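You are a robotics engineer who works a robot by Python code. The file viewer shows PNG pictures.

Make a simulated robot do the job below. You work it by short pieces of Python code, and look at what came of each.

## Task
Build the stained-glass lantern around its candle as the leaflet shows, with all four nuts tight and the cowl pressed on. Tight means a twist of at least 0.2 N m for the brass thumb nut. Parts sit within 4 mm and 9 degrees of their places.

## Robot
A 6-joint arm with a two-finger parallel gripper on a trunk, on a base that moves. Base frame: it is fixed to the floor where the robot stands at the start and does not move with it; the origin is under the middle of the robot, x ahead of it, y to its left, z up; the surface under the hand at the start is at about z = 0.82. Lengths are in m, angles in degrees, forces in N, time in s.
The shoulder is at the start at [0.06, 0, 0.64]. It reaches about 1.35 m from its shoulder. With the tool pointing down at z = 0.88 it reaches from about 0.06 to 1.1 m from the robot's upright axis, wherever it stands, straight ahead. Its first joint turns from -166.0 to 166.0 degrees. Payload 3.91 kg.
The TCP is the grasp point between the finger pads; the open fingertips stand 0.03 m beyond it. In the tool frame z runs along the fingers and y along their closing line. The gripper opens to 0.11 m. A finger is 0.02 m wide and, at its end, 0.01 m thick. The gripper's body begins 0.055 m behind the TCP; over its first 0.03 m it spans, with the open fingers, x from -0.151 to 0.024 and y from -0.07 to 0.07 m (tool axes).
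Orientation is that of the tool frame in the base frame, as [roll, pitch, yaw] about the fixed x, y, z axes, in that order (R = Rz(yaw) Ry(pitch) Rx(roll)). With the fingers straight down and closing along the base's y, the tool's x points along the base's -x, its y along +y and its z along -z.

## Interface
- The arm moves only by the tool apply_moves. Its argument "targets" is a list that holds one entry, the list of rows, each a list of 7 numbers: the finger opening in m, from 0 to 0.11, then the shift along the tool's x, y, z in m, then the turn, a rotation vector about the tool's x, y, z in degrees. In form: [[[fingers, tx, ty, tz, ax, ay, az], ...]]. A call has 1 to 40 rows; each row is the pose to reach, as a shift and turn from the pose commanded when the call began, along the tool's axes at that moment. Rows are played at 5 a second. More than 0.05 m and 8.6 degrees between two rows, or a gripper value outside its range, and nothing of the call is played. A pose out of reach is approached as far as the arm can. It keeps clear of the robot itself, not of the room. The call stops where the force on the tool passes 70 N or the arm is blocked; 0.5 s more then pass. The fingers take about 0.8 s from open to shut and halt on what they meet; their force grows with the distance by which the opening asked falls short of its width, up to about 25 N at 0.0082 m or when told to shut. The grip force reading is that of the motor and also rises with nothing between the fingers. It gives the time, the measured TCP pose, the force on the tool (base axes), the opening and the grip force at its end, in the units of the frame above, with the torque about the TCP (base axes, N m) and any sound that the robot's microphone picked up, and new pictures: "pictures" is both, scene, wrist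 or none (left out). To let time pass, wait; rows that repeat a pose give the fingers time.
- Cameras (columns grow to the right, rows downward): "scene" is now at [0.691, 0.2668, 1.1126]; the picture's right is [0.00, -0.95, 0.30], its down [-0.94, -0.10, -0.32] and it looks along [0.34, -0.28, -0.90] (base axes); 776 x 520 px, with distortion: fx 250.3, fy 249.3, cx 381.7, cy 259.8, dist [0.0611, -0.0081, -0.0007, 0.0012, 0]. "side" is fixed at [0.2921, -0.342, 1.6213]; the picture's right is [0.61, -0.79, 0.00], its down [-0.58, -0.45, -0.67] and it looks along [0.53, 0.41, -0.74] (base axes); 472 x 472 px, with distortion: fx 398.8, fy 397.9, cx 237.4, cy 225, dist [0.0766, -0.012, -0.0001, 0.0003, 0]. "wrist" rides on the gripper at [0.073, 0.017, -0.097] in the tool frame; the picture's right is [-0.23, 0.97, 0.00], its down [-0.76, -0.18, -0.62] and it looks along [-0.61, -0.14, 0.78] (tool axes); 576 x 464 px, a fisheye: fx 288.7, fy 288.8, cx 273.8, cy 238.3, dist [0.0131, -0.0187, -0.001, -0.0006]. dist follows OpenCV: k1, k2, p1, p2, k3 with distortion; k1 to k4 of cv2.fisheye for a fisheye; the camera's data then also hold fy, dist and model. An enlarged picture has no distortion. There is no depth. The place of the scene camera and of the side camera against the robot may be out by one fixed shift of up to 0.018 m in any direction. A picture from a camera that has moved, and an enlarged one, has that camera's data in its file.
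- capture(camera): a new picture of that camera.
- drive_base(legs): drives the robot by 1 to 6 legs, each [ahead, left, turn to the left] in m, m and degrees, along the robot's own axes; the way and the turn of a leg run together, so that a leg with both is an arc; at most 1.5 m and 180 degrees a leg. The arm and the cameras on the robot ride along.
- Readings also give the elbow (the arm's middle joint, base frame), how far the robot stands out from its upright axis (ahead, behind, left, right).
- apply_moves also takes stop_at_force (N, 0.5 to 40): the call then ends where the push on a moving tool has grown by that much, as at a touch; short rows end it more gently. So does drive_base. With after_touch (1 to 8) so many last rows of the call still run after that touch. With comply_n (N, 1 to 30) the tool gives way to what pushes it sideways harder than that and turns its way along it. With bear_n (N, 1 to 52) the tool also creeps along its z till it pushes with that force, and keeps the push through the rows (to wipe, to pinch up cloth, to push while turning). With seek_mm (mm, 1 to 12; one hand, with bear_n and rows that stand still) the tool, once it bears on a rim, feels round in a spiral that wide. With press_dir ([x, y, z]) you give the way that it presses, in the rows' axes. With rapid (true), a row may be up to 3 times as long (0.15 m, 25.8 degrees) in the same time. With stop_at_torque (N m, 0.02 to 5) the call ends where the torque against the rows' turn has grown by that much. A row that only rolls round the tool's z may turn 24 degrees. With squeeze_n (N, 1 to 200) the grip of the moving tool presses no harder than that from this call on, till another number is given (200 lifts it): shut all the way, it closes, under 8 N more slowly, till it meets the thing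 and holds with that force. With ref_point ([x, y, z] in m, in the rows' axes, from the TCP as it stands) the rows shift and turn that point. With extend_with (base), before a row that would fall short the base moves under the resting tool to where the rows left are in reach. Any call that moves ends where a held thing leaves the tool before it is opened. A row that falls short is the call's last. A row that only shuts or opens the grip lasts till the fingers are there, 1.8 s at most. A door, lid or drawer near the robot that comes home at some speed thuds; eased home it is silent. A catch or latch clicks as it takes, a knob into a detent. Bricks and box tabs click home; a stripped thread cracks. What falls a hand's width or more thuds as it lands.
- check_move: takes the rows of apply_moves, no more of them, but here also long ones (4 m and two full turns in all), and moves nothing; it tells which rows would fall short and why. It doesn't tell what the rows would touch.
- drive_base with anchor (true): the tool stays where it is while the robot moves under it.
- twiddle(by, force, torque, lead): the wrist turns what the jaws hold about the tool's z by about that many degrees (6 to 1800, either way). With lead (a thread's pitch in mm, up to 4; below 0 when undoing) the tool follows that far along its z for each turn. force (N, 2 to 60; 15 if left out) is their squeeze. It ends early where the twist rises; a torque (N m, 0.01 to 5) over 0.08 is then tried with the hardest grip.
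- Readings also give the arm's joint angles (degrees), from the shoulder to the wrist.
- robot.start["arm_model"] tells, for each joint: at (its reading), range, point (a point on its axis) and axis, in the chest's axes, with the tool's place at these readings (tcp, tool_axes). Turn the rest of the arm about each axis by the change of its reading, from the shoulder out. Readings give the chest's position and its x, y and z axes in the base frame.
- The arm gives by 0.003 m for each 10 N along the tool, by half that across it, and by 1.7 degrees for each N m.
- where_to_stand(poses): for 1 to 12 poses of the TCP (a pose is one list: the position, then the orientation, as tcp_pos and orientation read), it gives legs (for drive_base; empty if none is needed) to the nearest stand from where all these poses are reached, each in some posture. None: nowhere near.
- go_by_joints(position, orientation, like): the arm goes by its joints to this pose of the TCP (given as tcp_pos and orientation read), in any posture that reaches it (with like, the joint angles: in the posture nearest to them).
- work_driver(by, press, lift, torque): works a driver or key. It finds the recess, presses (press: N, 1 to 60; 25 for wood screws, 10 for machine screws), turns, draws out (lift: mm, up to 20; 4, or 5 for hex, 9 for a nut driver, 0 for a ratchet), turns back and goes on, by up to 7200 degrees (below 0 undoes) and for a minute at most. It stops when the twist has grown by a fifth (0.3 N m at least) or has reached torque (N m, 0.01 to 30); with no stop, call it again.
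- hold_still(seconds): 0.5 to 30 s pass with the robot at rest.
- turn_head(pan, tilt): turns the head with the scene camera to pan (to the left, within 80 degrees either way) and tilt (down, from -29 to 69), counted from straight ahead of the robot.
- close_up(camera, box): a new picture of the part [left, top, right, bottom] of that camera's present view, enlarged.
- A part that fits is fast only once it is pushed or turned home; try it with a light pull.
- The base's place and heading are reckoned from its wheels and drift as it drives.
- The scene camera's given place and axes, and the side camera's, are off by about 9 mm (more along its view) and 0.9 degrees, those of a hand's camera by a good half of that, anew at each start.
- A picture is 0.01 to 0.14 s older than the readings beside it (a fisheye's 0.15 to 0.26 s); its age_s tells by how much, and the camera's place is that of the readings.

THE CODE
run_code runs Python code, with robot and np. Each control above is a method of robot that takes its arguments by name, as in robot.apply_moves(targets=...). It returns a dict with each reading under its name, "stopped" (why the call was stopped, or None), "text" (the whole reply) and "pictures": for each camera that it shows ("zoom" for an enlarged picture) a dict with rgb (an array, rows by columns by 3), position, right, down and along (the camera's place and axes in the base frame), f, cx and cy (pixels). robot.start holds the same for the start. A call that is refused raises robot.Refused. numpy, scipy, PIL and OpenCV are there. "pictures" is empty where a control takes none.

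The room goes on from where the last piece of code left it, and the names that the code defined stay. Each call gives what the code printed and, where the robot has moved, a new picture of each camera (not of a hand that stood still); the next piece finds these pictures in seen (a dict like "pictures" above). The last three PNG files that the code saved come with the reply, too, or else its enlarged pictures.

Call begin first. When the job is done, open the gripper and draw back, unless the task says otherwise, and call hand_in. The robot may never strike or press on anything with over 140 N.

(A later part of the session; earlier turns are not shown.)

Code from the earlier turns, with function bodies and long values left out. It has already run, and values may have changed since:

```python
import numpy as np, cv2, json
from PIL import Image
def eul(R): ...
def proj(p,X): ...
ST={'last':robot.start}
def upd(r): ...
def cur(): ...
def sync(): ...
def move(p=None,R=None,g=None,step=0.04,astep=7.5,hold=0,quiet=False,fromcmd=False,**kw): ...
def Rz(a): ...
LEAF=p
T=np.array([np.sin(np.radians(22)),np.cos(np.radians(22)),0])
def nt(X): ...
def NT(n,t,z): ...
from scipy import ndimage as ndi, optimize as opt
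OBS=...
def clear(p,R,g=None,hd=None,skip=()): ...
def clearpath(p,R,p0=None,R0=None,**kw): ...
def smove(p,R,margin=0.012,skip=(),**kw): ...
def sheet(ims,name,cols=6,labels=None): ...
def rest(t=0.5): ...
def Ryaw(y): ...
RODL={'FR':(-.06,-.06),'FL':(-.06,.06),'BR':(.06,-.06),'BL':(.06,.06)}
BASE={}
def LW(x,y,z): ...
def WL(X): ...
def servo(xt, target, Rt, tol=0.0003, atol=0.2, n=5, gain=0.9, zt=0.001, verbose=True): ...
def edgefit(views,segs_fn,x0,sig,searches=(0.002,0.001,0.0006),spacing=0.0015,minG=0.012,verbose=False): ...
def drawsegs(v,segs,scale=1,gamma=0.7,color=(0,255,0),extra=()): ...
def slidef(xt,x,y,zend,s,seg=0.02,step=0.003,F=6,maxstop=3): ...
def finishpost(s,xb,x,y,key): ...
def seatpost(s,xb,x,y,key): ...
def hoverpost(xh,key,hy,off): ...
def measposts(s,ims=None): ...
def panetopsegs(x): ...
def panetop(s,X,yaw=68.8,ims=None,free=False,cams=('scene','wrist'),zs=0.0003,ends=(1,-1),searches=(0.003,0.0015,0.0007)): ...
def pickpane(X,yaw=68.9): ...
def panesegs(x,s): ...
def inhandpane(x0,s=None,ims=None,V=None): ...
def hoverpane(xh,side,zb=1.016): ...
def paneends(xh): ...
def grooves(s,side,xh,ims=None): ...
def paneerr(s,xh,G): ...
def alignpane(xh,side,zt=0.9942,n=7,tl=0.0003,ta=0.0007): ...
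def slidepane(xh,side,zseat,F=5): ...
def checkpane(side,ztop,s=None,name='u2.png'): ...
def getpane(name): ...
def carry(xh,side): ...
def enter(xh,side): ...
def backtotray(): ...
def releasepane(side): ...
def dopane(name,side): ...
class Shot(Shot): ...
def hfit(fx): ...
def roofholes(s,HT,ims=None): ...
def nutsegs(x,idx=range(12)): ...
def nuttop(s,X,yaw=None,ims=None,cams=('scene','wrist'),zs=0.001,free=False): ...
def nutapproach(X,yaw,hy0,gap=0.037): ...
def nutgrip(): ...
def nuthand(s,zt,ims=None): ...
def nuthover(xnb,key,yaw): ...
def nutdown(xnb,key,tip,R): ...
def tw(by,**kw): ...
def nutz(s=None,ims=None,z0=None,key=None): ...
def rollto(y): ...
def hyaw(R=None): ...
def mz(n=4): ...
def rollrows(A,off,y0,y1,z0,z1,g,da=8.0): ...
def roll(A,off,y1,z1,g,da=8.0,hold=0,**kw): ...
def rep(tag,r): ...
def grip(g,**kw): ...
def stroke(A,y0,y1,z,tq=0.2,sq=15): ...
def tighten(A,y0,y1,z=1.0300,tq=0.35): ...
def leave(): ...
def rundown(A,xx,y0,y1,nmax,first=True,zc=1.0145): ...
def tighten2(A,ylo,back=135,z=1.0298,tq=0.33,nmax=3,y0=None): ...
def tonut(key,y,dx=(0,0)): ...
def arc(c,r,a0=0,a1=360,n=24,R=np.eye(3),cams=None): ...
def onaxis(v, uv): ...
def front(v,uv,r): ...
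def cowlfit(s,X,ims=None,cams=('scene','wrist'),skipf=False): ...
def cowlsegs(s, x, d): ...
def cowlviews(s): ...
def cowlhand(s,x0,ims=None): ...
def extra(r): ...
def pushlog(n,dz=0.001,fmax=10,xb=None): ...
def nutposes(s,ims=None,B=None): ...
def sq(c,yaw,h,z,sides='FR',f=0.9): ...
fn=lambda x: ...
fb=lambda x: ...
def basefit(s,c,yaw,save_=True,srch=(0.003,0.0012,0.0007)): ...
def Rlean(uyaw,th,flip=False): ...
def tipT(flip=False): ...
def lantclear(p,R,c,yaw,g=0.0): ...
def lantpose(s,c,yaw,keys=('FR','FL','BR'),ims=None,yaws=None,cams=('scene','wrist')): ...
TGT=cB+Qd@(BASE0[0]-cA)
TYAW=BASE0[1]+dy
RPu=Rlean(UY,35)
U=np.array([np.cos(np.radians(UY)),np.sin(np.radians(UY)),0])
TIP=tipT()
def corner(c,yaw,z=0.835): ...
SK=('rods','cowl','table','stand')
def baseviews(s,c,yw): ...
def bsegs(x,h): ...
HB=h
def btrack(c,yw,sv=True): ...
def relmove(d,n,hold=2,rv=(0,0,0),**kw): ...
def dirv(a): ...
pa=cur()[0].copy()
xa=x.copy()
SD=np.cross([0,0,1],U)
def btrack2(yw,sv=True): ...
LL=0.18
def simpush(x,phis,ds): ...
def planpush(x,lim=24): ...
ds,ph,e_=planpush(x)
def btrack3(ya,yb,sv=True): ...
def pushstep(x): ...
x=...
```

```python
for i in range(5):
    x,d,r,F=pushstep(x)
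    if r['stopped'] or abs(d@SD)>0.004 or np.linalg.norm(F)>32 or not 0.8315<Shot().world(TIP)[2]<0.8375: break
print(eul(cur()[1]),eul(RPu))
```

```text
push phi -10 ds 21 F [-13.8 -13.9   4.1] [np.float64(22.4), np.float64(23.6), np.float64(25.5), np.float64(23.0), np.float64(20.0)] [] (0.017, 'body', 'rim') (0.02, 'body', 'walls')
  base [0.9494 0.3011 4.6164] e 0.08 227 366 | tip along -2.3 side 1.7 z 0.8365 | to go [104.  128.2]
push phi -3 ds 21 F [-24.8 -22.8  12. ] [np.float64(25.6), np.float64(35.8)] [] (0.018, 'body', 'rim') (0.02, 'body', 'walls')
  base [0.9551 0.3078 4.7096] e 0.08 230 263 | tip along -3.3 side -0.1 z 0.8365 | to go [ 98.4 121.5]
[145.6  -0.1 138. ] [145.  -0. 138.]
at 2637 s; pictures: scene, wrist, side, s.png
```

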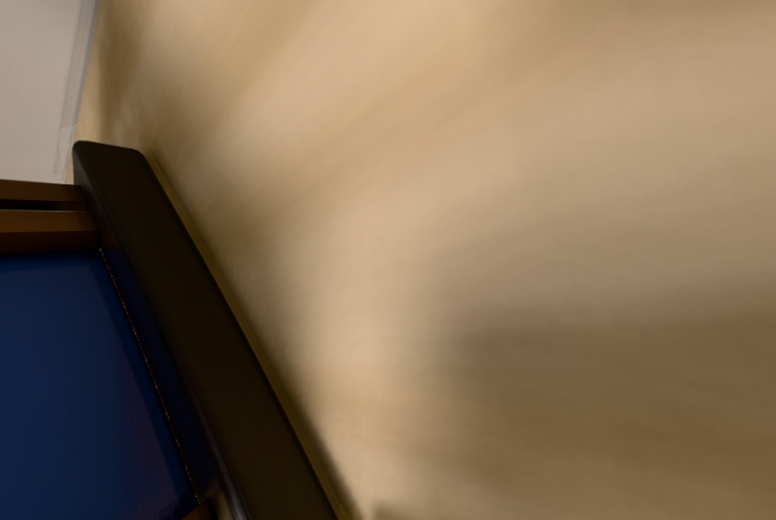

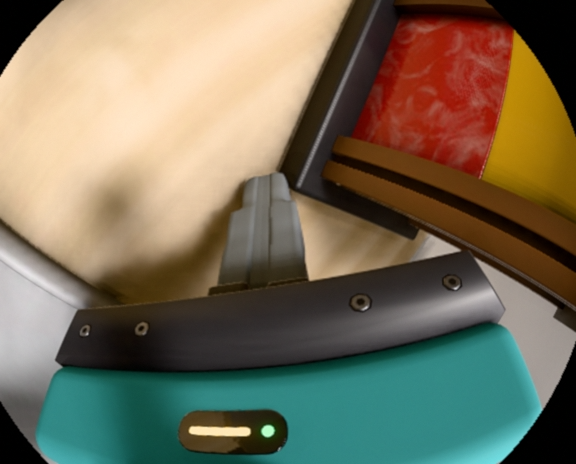

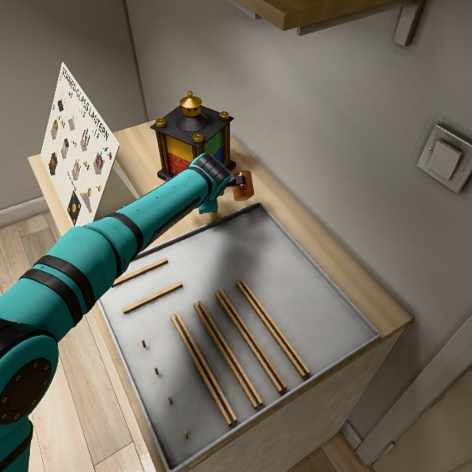

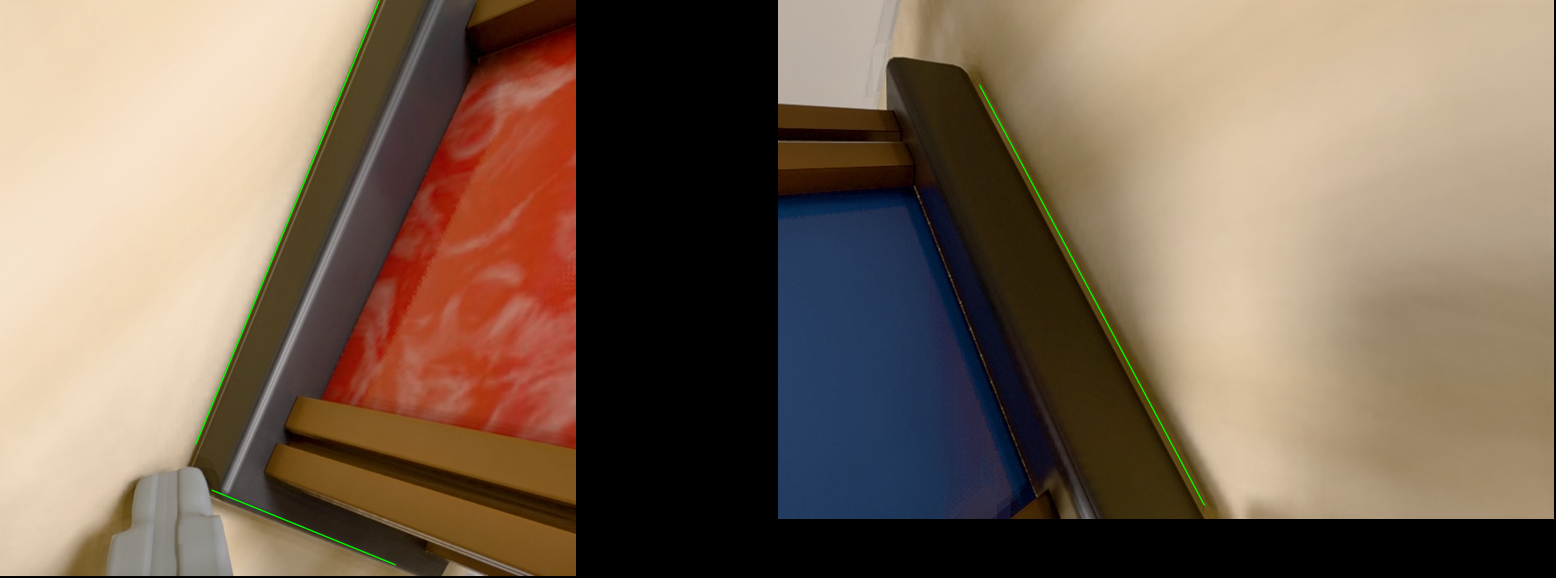

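```python
r=relmove(-U*0.008+[0,0,0.0035],5); print(r['mean force'],extra(r))
r=relmove(-U*0.010,4); print(r['mean force'],extra(r)); sync()
UY=54; RPu=Rlean(UY,35); U=dirv(UY); SD=np.cross([0,0,1],U)
def seat(x):
    P=corner(x[:2],x[2],0.8348)-0.009*U-RPu@TIP
    print(clear(P,RPu,0.0,skip=SK),lantclear(P,RPu,x[:2],x[2]))
    r=move(P,RPu,step=0.002,astep=1.5,hold=1,stop_at_force=4); assert not r['stopped']
    s=servo(TIP,corner(x[:2],x[2],0.8342)-0.007*U,RPu,tol=0.0006,atol=0.4,n=3,gain=0.7,zt=0.0007)
    p,R=cur(); r=move(p+0.009*U,RPu,step=0.0008,stop_at_force=3.0,hold=1)
    return btrack3(x[2],x[2])
x,s,d=seat(x)
```

```text
[-0.37, -0.38, -0.2] []
[-0.1, -0.22, -0.08] []
[(0.016, 'body', 'rim'), (0.018, 'head', 'rim'), (0.045, 'fing', 'rim')] [(0.027, 'body', 'walls'), (0.028, 'fing', 'walls'), (0.037, 'body', 'roof')]
t 2641.4 p [0.8583, 0.192, 0.8535] o [145.1, 0.3, 143.5] F [0.5, 0.2, -0.3] M [0.02, 0.01, 0.02] gap 0.0002 gf 18.5   {}
  servo [ 2.37  1.03 -0.53] [0.24 0.12 0.56]
  servo [ 0.65  0.95 -0.98] [-0.12  0.35  0.06]
  servo [0.79 0.41 0.47] [ 0.34 -0.08  0.1 ]
  servo [-0.13 -0.33 -0.11] [-0.03  0.16 -0.4 ]
t 2648.0 p [0.8618, 0.1949, 0.8526] o [145.0, -0.4, 143.9] F [0.3, -1.5, -0.3] M [-0.02, 0.01, -0.04] gap 0.0002 gf 18.9 STOP: stopped in row 7: the force on the tool changed by as much as was asked; the commanded pose now lies on the row's line, as far along as the tool got {}
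  base [0.9543 0.3078 5.0923] e 0.10 241 349 | tip along -3.6 side 0.2 z 0.8340 | to go [ 99.1 121.5]
at 2648 s; pictures: scene, wrist, side, s.png
```

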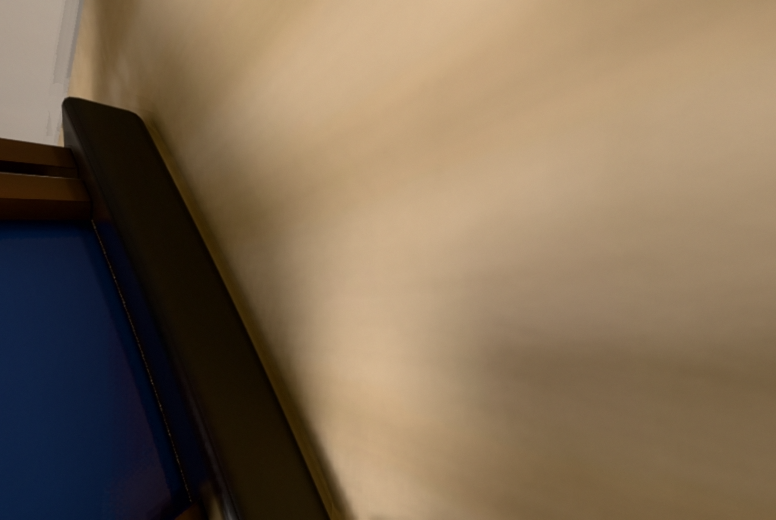

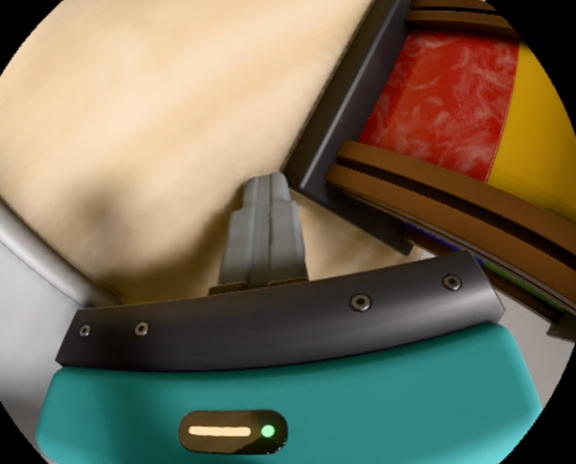

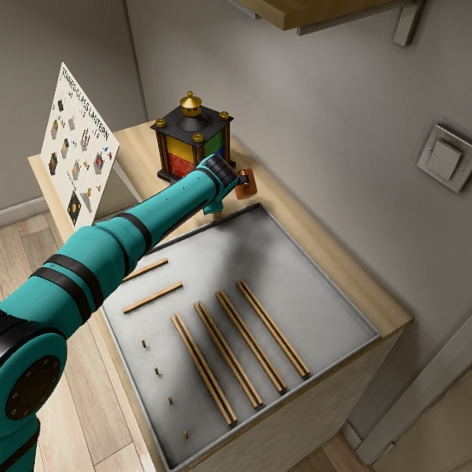

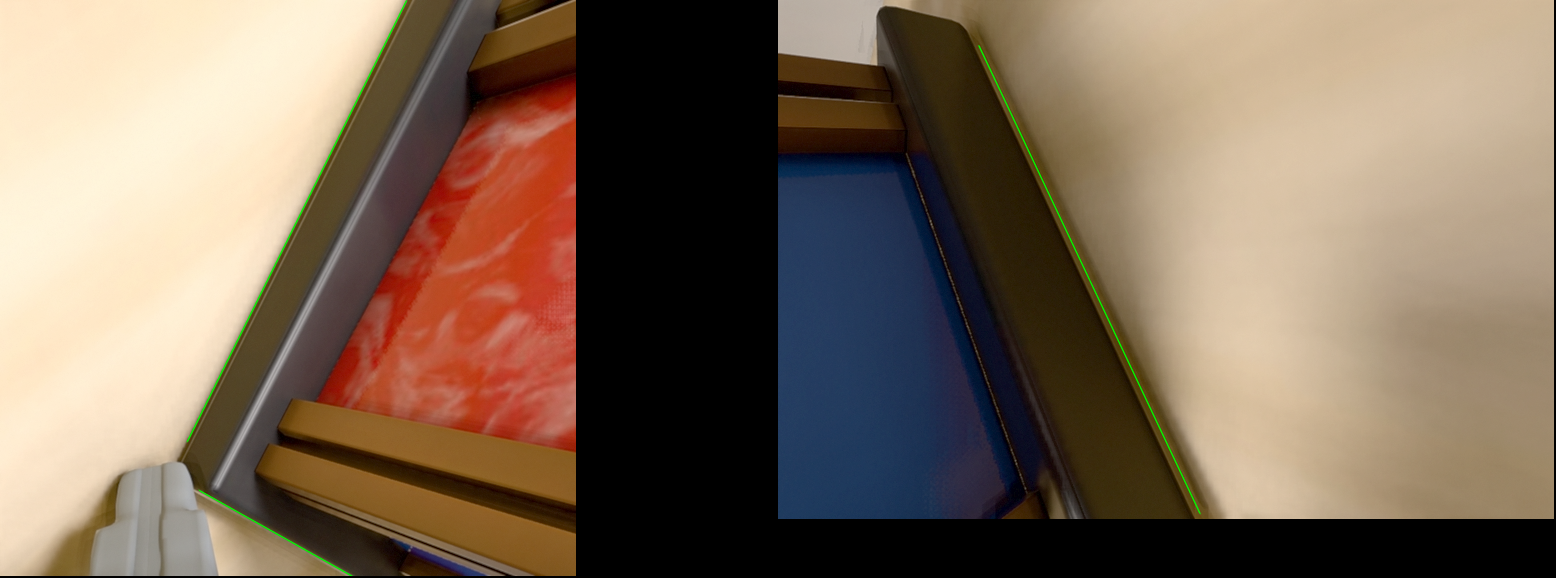

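```python
def pushstep(x,extra_len=0.0):
    ds,ph,e_=planpush(x); a=x[2]+45+ph[0]
    v=dirv(a)*(ds+extra_len); pn=cur()[0]+dirv(a)*ds; xn_=simpush(x,ph[:1],ds)
    c1_=clear(pn,cur()[1],0.0,skip=SK)[0]; c2_=lantclear(pn,cur()[1],xn_[:2],xn_[2])[0]; assert c1_[0]>0.01 and c2_[0]>0.008,(c1_,c2_)
    Fs=[]; ex=[]; fz=ST['last']['wrist_force'][2]
    for j in range(5):
        r=relmove(v/5+[0,0,np.clip(0.00008*fz,-0.0002,0.0005)],4,hold=0); F=np.array(r['wrist_force']); fz=F[2]; Fs.append(float(round(np.linalg.norm(F),1))); ex+=extra(r)
        if r['stopped'] or Fs[-1]>32: break
    print('push phi %.0f ds %.0f'%(ph[0],ds*1000),'F',F,Fs,ex,c1_,c2_)
    x,s,d=btrack3(x[2],xn_[2]); return x,d,r,F
for i in range(5):
    x,d,r,F=pushstep(x,0.005 if i==0 else 0)
    if r['stopped'] or abs(d@SD)>0.004 or np.linalg.norm(F)>31 or not 0.8315<Shot().world(TIP)[2]<0.8375: break
```

```text
push phi 2 ds 20 F [-14.9 -16.    1.8] [10.6, 20.0, 20.6, 18.7, 21.9] [] (0.014, 'body', 'rim') (0.022, 'body', 'walls')
  base [0.9659 0.3207 4.8047] e 0.03 251 376 | tip along -3.1 side 0.1 z 0.8350 | to go [ 87.5 108.6]
push phi 1 ds 20 F [-15.  -17.1  -0.2] [21.3, 21.8, 20.4, 22.8, 22.7] [] (0.019, 'body', 'rim') (0.021, 'body', 'walls')
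  base [0.9781 0.3368 4.6081] e 0.06 215 303 | tip along -2.9 side -0.1 z 0.8356 | to go [75.3 92.5]
push phi 7 ds 20 F [-15.1 -16.4   1.6] [24.3, 25.1, 19.0, 20.9, 22.4] [] (0.033, 'body', 'rim') (0.02, 'body', 'walls')
  base [0.9911 0.3526 3.6368] e 0.06 251 349 | tip along -3.2 side -0.1 z 0.8366 | to go [62.3 76.7]
push phi 5 ds 20 F [-14.8 -15.1  -0.5] [21.8, 20.3, 21.7, 21.4, 21.1] [] (0.051, 'body', 'rim') (0.021, 'body', 'walls')
  base [1.0042 0.3675 3.0766] e 0.07 250 275 | tip along -2.9 side -0.1 z 0.8371 | to go [49.2 61.8]
push phi 6 ds 20 F [-15.6 -16.7   0.8] [19.8, 23.7, 19.9, 20.1, 22.9] [] (0.067, 'body', 'rim') (0.021, 'body', 'walls')
  base [1.017  0.3841 2.1399] e 0.03 252 403 | tip along -4.0 side -0.2 z 0.8384 | to go [36.4 45.2]
at 2680 s; pictures: scene, wrist, side, s.png
```

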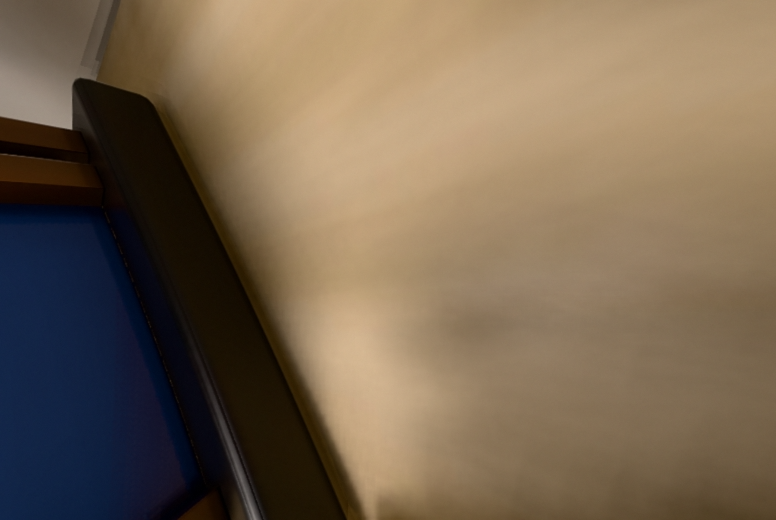

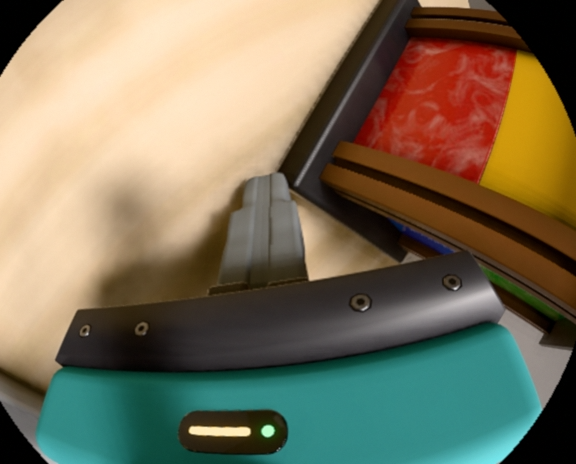

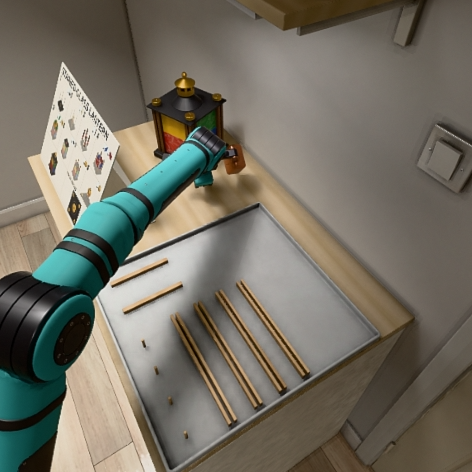

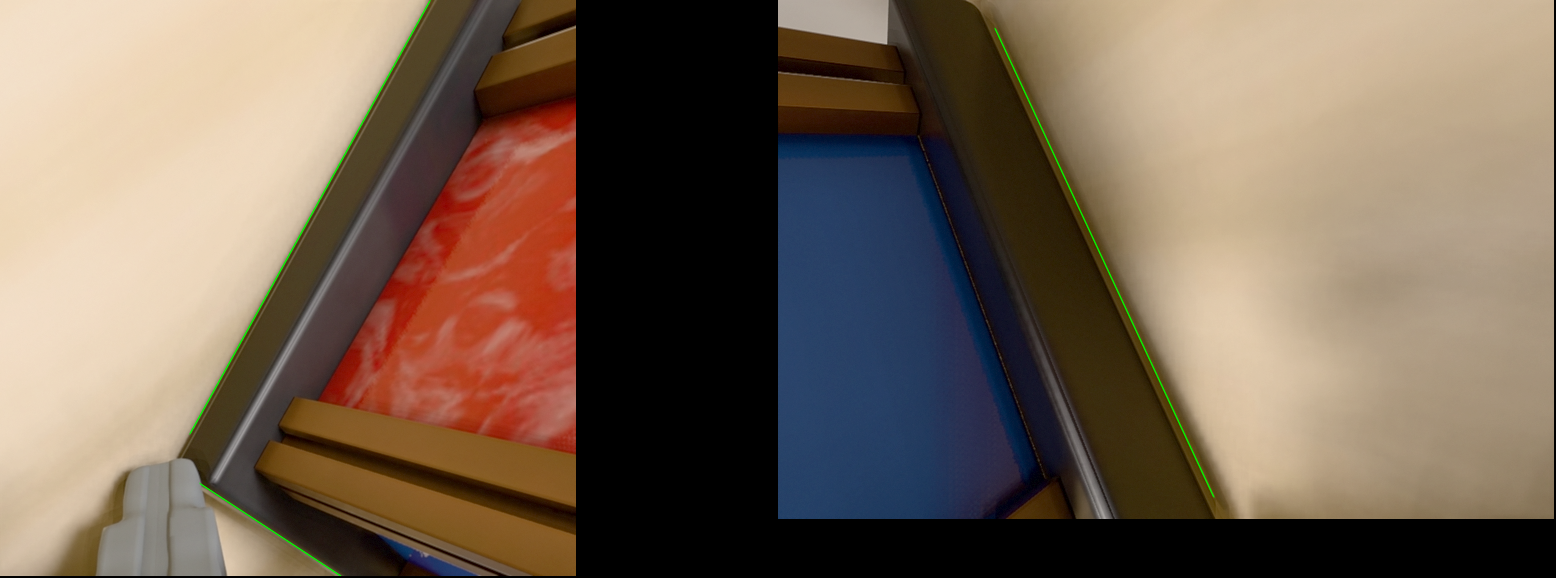

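```python
r=relmove(-U*0.008,5); r=relmove(-U*0.010,4); print(r['mean force'],extra(r)); sync()
x,s,d=seat(x); print(planpush(x))
for i in range(4):
    if np.linalg.norm(TGT-x[:2])<0.003 or (TGT-x[:2])@U<0.002: break
    x,d,r,F=pushstep(x,0.004 if i==0 else -0.0005)
    if r['stopped'] or abs(d@SD)>0.005 or np.linalg.norm(F)>31 or not 0.8315<Shot().world(TIP)[2]<0.838: break
```

```text
[-0.04, 0.0, 0.07] []
[(0.061, 'body', 'rim'), (0.072, 'head', 'rim'), (0.083, 'head', 'wall')] [(0.027, 'body', 'walls'), (0.028, 'fing', 'walls'), (0.037, 'body', 'roof')]
t 2683.7 p [0.9158, 0.2695, 0.853] o [145.0, -0.1, 143.9] F [-0.6, 0.7, 0.1] M [-0.03, 0.01, 0.02] gap 0.0002 gf 18.7   {}
  servo [ 2.46  2.6  -0.27] [-0.    0.01  0.1 ]
  servo [0.37 0.28 0.05] [-0.01 -0.04  0.08]
t 2687.8 p [0.9199, 0.2747, 0.8517] o [145.0, 0.0, 143.9] F [0.8, -1.9, -0.8] M [0.03, -0.03, -0.03] gap 0.0002 gf 18.9 STOP: stopped in row 8: the force on the tool changed by as much as was asked; the commanded pose now lies on the row's line, as far along as the tool got {}
  base [1.0164 0.3825 2.0141] e 0.05 233 326 | tip along -2.5 side 0.5 z 0.8340 | to go [37.  46.9]
(np.float64(0.020829120319894777), array([ 8.3831, 18.2513, 24.    ]), array([ 1.0537,  0.4291, -3.7256]))
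Traceback (most recent call last):
  File "code177", line 4, in <module>
    if np.linalg.norm(TGT-x[:2])<0.003 or (TGT-x[:2])@U<0.002: break
                                          ~~~~~~~~~~~^~
ValueError: matmul: Input operand 1 has a mismatch in its core dimension 0, with gufunc signature (n?,k),(k,m?)->(n?,m?) (size 3 is different from 2)
at 2688 s; pictures: scene, wrist, side, s.png
```

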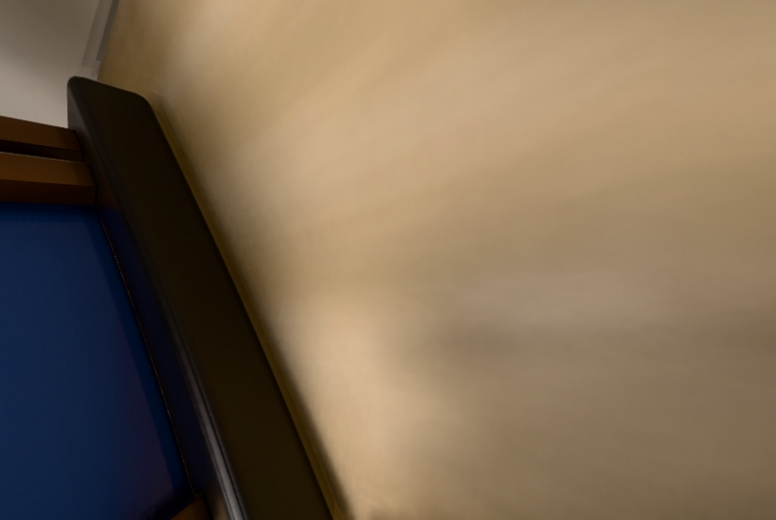

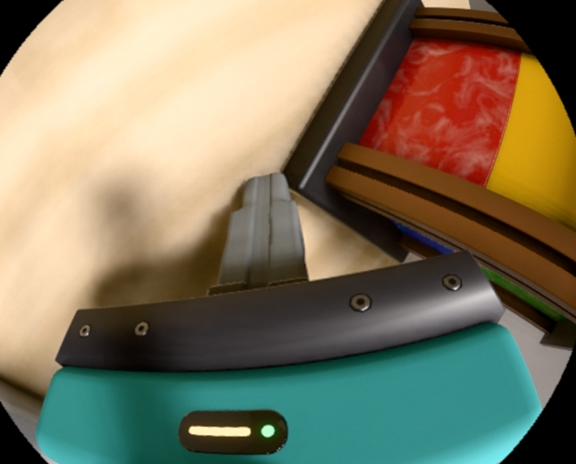

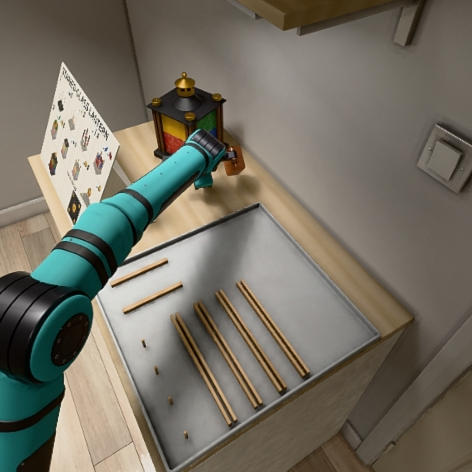

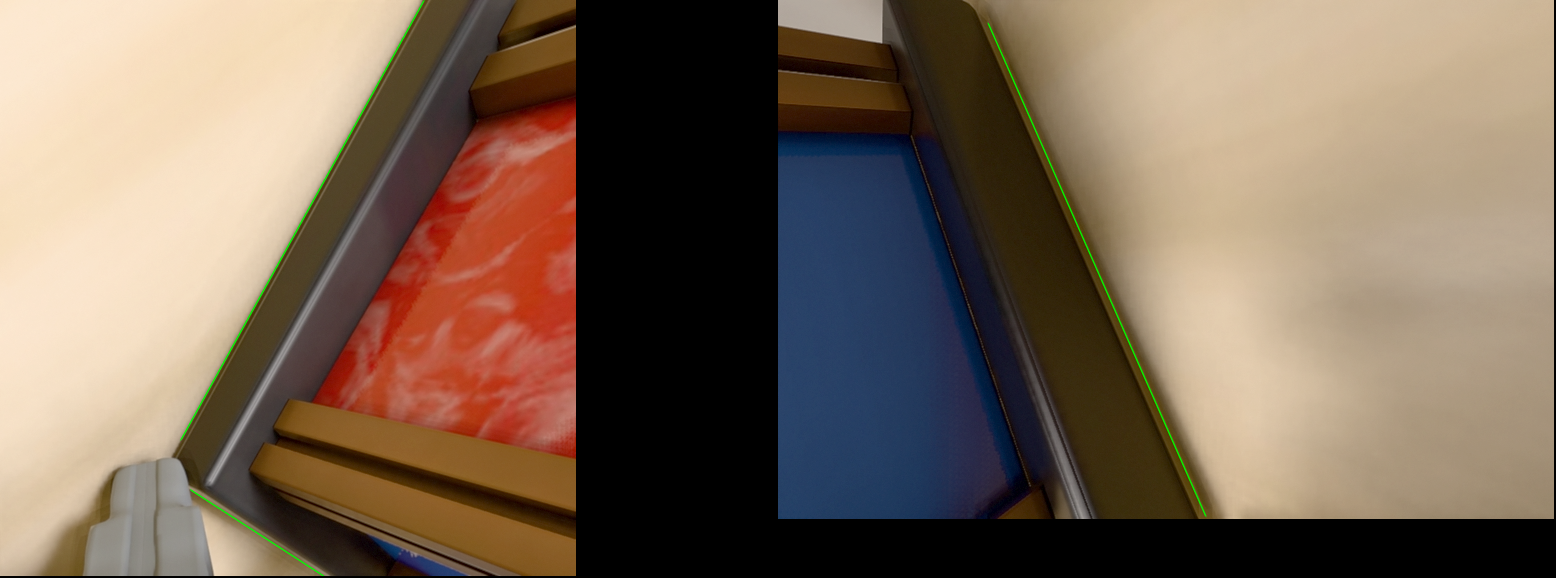

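```python
for i in range(4):
    if np.linalg.norm(TGT-x[:2])<0.003 or (TGT-x[:2])@U[:2]<0.002: break
    x,d,r,F=pushstep(x,0.004 if i==0 else -0.0005)
    if r['stopped'] or abs(d@SD)>0.005 or np.linalg.norm(F)>31 or not 0.8315<Shot().world(TIP)[2]<0.838: break
```

```text
push phi 8 ds 21 F [-12.9 -15.    0.6] [15.9, 20.2, 19.9, 21.5, 19.8] [] (0.075, 'fore', 'leaflet') (0.021, 'body', 'walls')
  base [1.0289 0.3973 1.1221] e 0.06 243 280 | tip along -3.1 side 0.1 z 0.8356 | to go [24.5 32. ]
push phi 17 ds 21 F [-14.  -15.7  -0.6] [19.4, 20.4, 20.6, 23.2, 21.0] [] (0.062, 'fore', 'leaflet') (0.02, 'body', 'walls')
  base [ 1.0415  0.4125 -1.0803] e 0.05 229 312 | tip along -2.8 side 0.4 z 0.8361 | to go [12.  16.8]
push phi 24 ds 22 F [-11.8 -14.7   0.8] [22.4, 21.2, 21.0, 20.2, 18.9] [] (0.049, 'fore', 'leaflet') (0.02, 'body', 'walls')
  base [ 1.0546  0.4284 -4.5543] e 0.05 226 280 | tip along -3.0 side 0.4 z 0.8368 | to go [-1.2  0.9]
at 2708 s; pictures: scene, wrist, side, s.png
```

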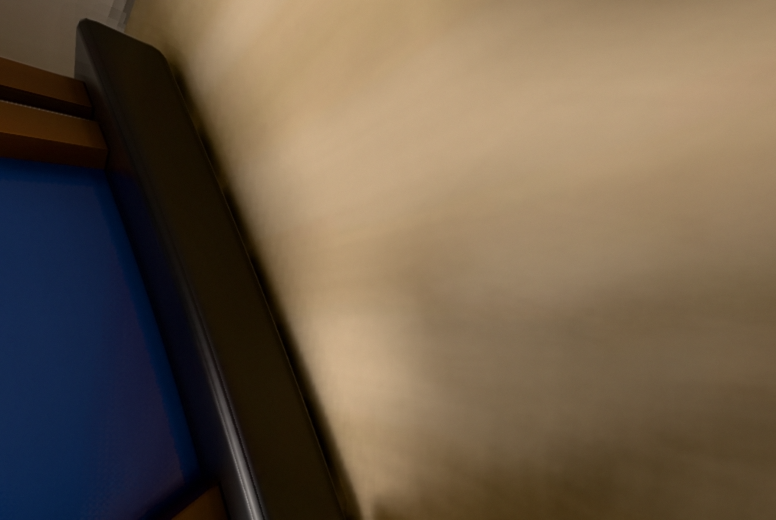

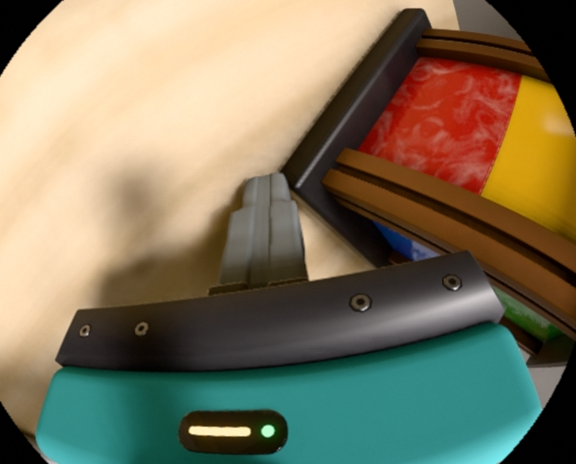

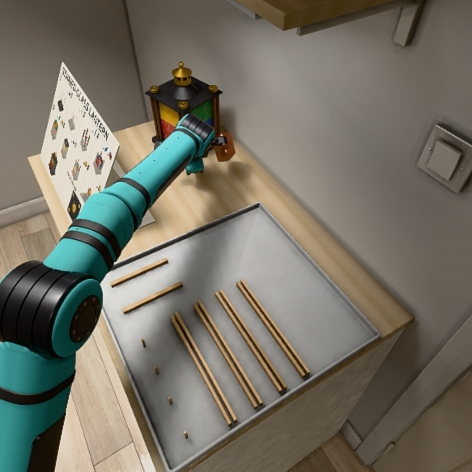

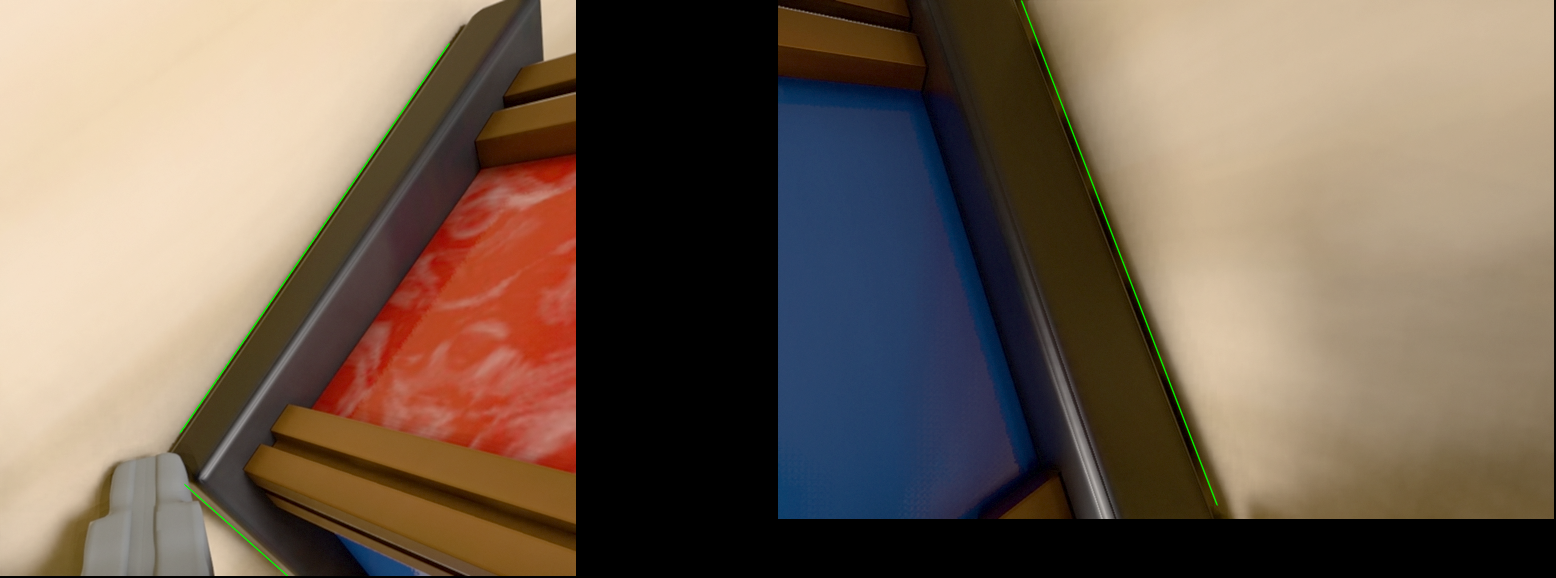

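```python
r=relmove(-U*0.008,5); r=relmove(-U*0.012,4); print(r['mean force'],extra(r)); sync()
xF=x.copy(); BASE['c']=xF[:2]; BASE['yaw']=xF[2]
nn_=nt(np.r_[xF[:2],0]); OBS['rods']=([nn_[0]-0.105,nn_[1]-0.105,0.8],[nn_[0]+0.105,nn_[1]+0.105,1.011]); OBS['cowl']=([nn_[0]-0.03,nn_[1]-0.03,0.8],[nn_[0]+0.03,nn_[1]+0.03,1.085])
p,R=cur()
r=smove(p-0.04*T+[0,0,0.02],RPu,step=0.01,skip=SK,stop_at_force=5,quiet=True); assert not r['stopped']
p,R=cur(); r=smove(p-0.08*T+[0,0,0.10],RPu,step=0.02,skip=SK,hold=2)
s=Shot()
v1=s.zoom('wrist',LW(-0.02,0,0.96),300); v2=s.zoom('scene',LW(0,-0.03,0.90),480)
Image.fromarray(v1['rgb']).save('a.png'); Image.fromarray(v2['rgb']).save('b.png')
```

```text
[-0.23, -0.08, 0.32] []
t 2714.8 p [0.8945, 0.2068, 0.9746] o [145.0, -0.2, 143.7] F [0.2, -0.5, 0.8] M [-0.02, 0.0, 0.03] gap 0.0002 gf 19.3   {'mean force': [-0.56, -0.29, 0.32]}
at 2715 s; pictures: scene, wrist, side, a.png, b.png
```

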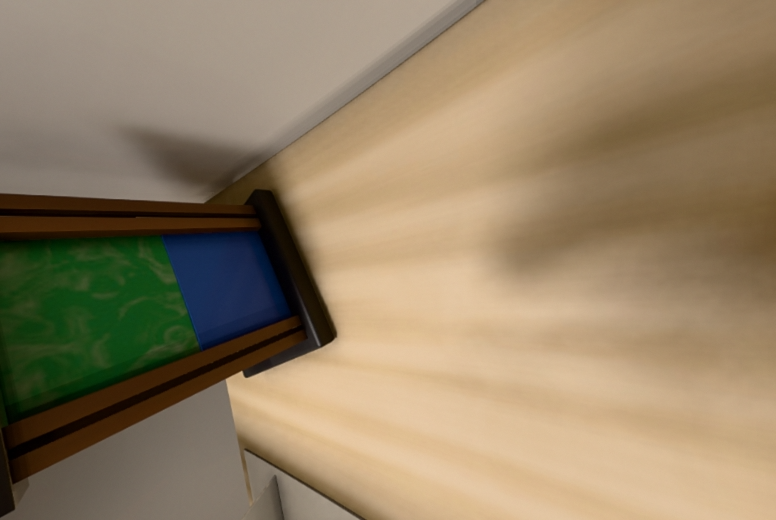

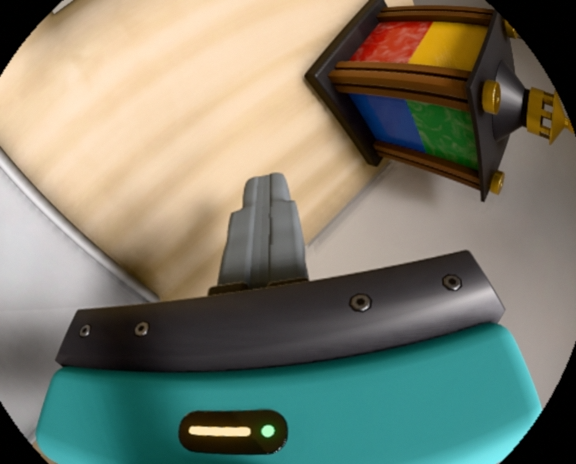

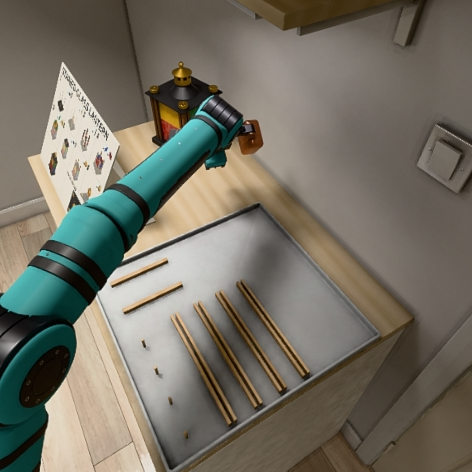

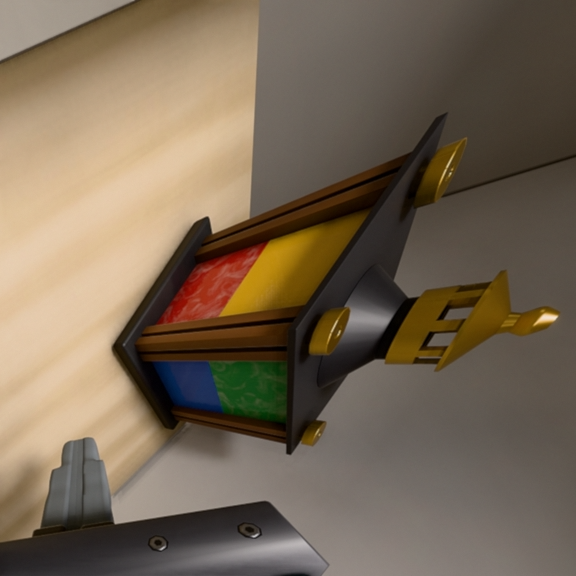

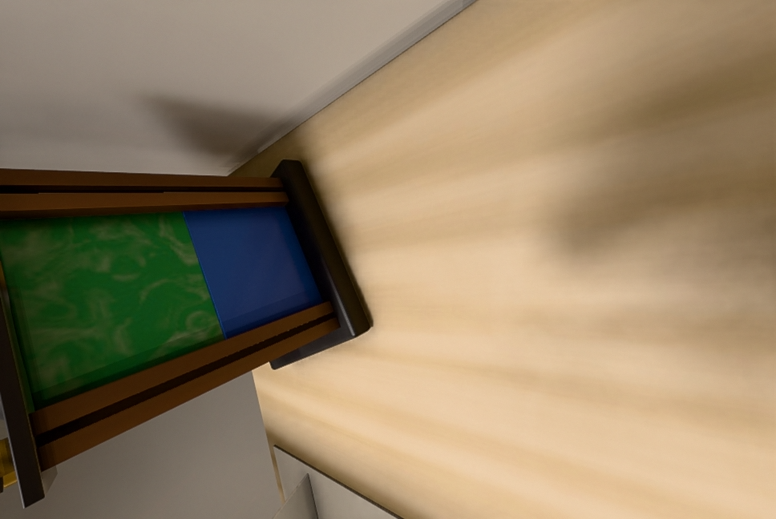

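```python
p,R=cur(); P=p+[0,0,0.075]+0.03*U
p0,R0=cur(); print(robot.check_move(targets=[[[0]+list(R0.T@(P-p0))+[0,0,0]]])['text'], clearpath(P,RPu,skip=('table','stand')))
r=smove(P,RPu,step=0.02,hold=2,skip=('table','stand'))
s=Shot(); ims=[]
for k in RODL: X=LW(*RODL[k],1.0103); print(k,proj(s.w,X),proj(s.s,X))
c_,y_=lantpose(s,BASE['c'],BASE['yaw'],keys=('FR','FL','BR'),ims=ims,cams=('wrist',)); sheet(ims,'s.png')
```

```text
every row is in reach (0.073, 'head', 'wall', np.float64(1.0))
t 2716.9 p [0.9128, 0.2321, 1.048] o [145.1, -0.3, 143.7] F [-1.1, -1.1, 0.6] M [0.04, -0.03, 0.01] gap 0.0002 gf 19.2   {'mean force': [-0.25, 0.12, 0.55]}
FR [399.7855  90.3174] [186.3766 402.5696]
FL [442.97    18.9983] [143.3669 420.6201]
BR [432.3182 173.5447] [126.2556 220.5076]
BL [467.2321 101.1647] [104.6962 288.5096]
lantern [1.0535 0.4286] -4.17 res 0.63 {'FR': (np.float64(28.4), np.float64(1009.9)), 'FL': (np.float64(6.2), np.float64(1010.5)), 'BR': (np.float64(28.7), np.float64(1010.3))}
at 2717 s; pictures: scene, wrist, side, s.png
```

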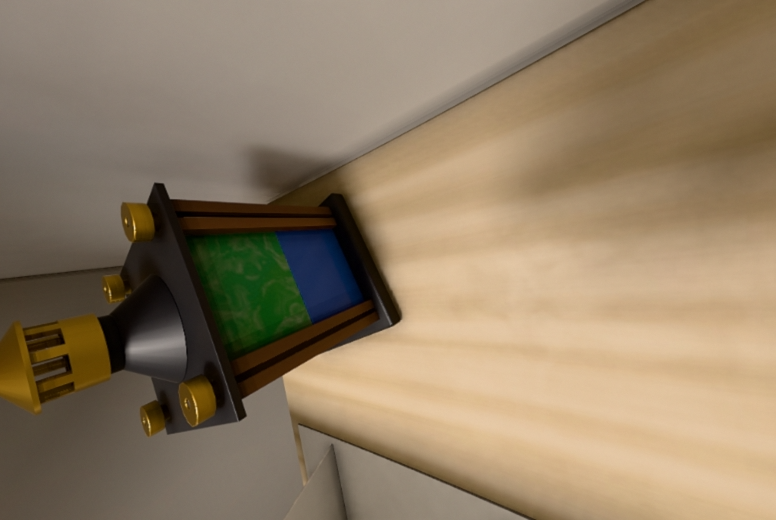

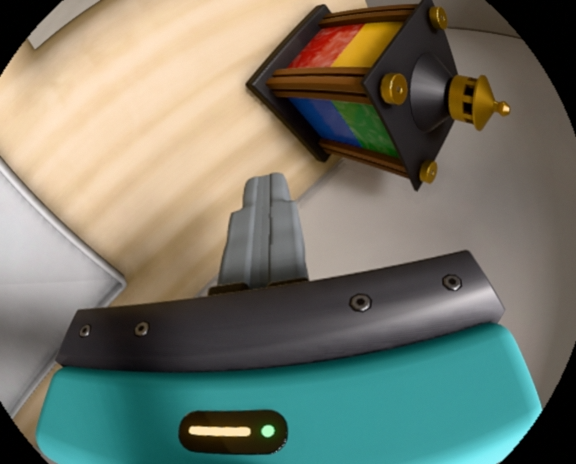

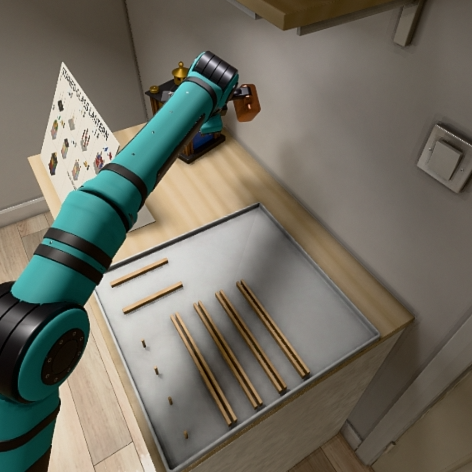

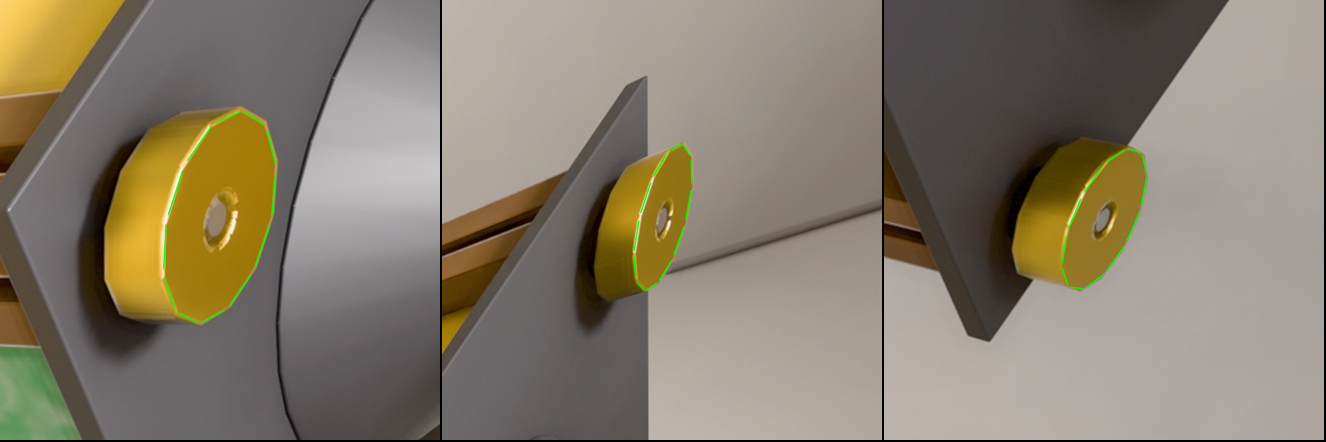

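```python
v=s.zoom('scene',LW(0,0,1.025),260); Image.fromarray(np.ascontiguousarray(np.rot90(v['rgb'],-1))).save('a.png')
print(type(LEAF), LEAF.keys() if isinstance(LEAF,dict) else (len(LEAF) if hasattr(LEAF,'__len__') else ''))
L_=LEAF['rgb'] if isinstance(LEAF,dict) and 'rgb' in LEAF else None
if L_ is not None: Image.fromarray(L_).save('b.png')
elif isinstance(LEAF,(list,tuple)):
    print([type(a) for a in LEAF])
    ims_=[a['rgb'] if isinstance(a,dict) else a for a in LEAF]; sheet(ims_[:2],'b.png'); sheet(ims_[2:4],'c.png') if len(ims_)>2 else None
```

```text
<class 'dict'> dict_keys(['position', 'right', 'down', 'along', 'f', 'cx', 'cy', 'fy', 'dist', 'model', 'age_s', 'rgb'])
at 2717 s; pictures: a.png, b.png
```

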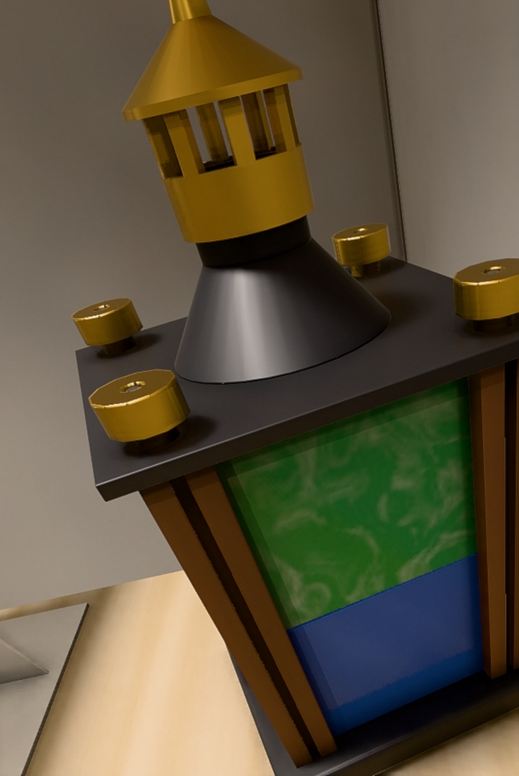

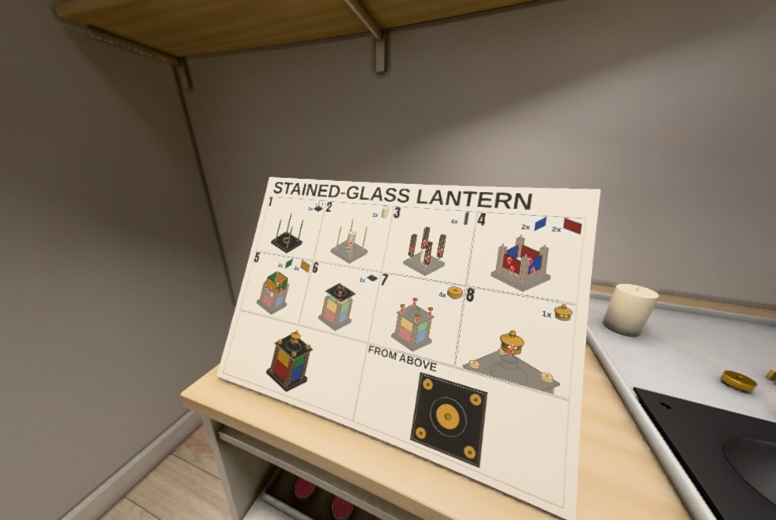

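```python
smove(NT(0.70,0.33,1.05),RPu,quiet=True)
smove(NT(0.58,0.18,1.10),Ryaw(-50),g=0.11,quiet=True)
r=smove(NT(0.46,-0.02,1.12),Ryaw(-50),hold=2); rest(2.0)
b=robot.capture(camera='side')['pictures']['side']['rgb']; a=robot.start['pictures']['side']['rgb']
Image.fromarray(np.hstack([cv2.resize(x_,None,fx=2,fy=2,interpolation=cv2.INTER_CUBIC) for x_ in(a,b)])).save('a.png')
Image.fromarray(np.hstack([cv2.resize(x_[50:200,120:260],None,fx=5,fy=5,interpolation=cv2.INTER_CUBIC) for x_ in(a,b)])).save('b.png')
Image.fromarray(robot.close_up(camera='side',box=[125,50,245,175])['pictures']['zoom']['rgb']).save('c.png')
```

```text
t 2723.3 p [0.4201, -0.1907, 1.1214] o [-179.9, -0.1, 130.0] F [0.0, -0.2, 0.7] M [0.01, 0.0, -0.03] gap 0.1095 gf 0.0   {'mean force': [-0.3, -0.81, -0.09]}
at 2725 s; pictures: scene, wrist, side, a.png, b.png, c.png
```

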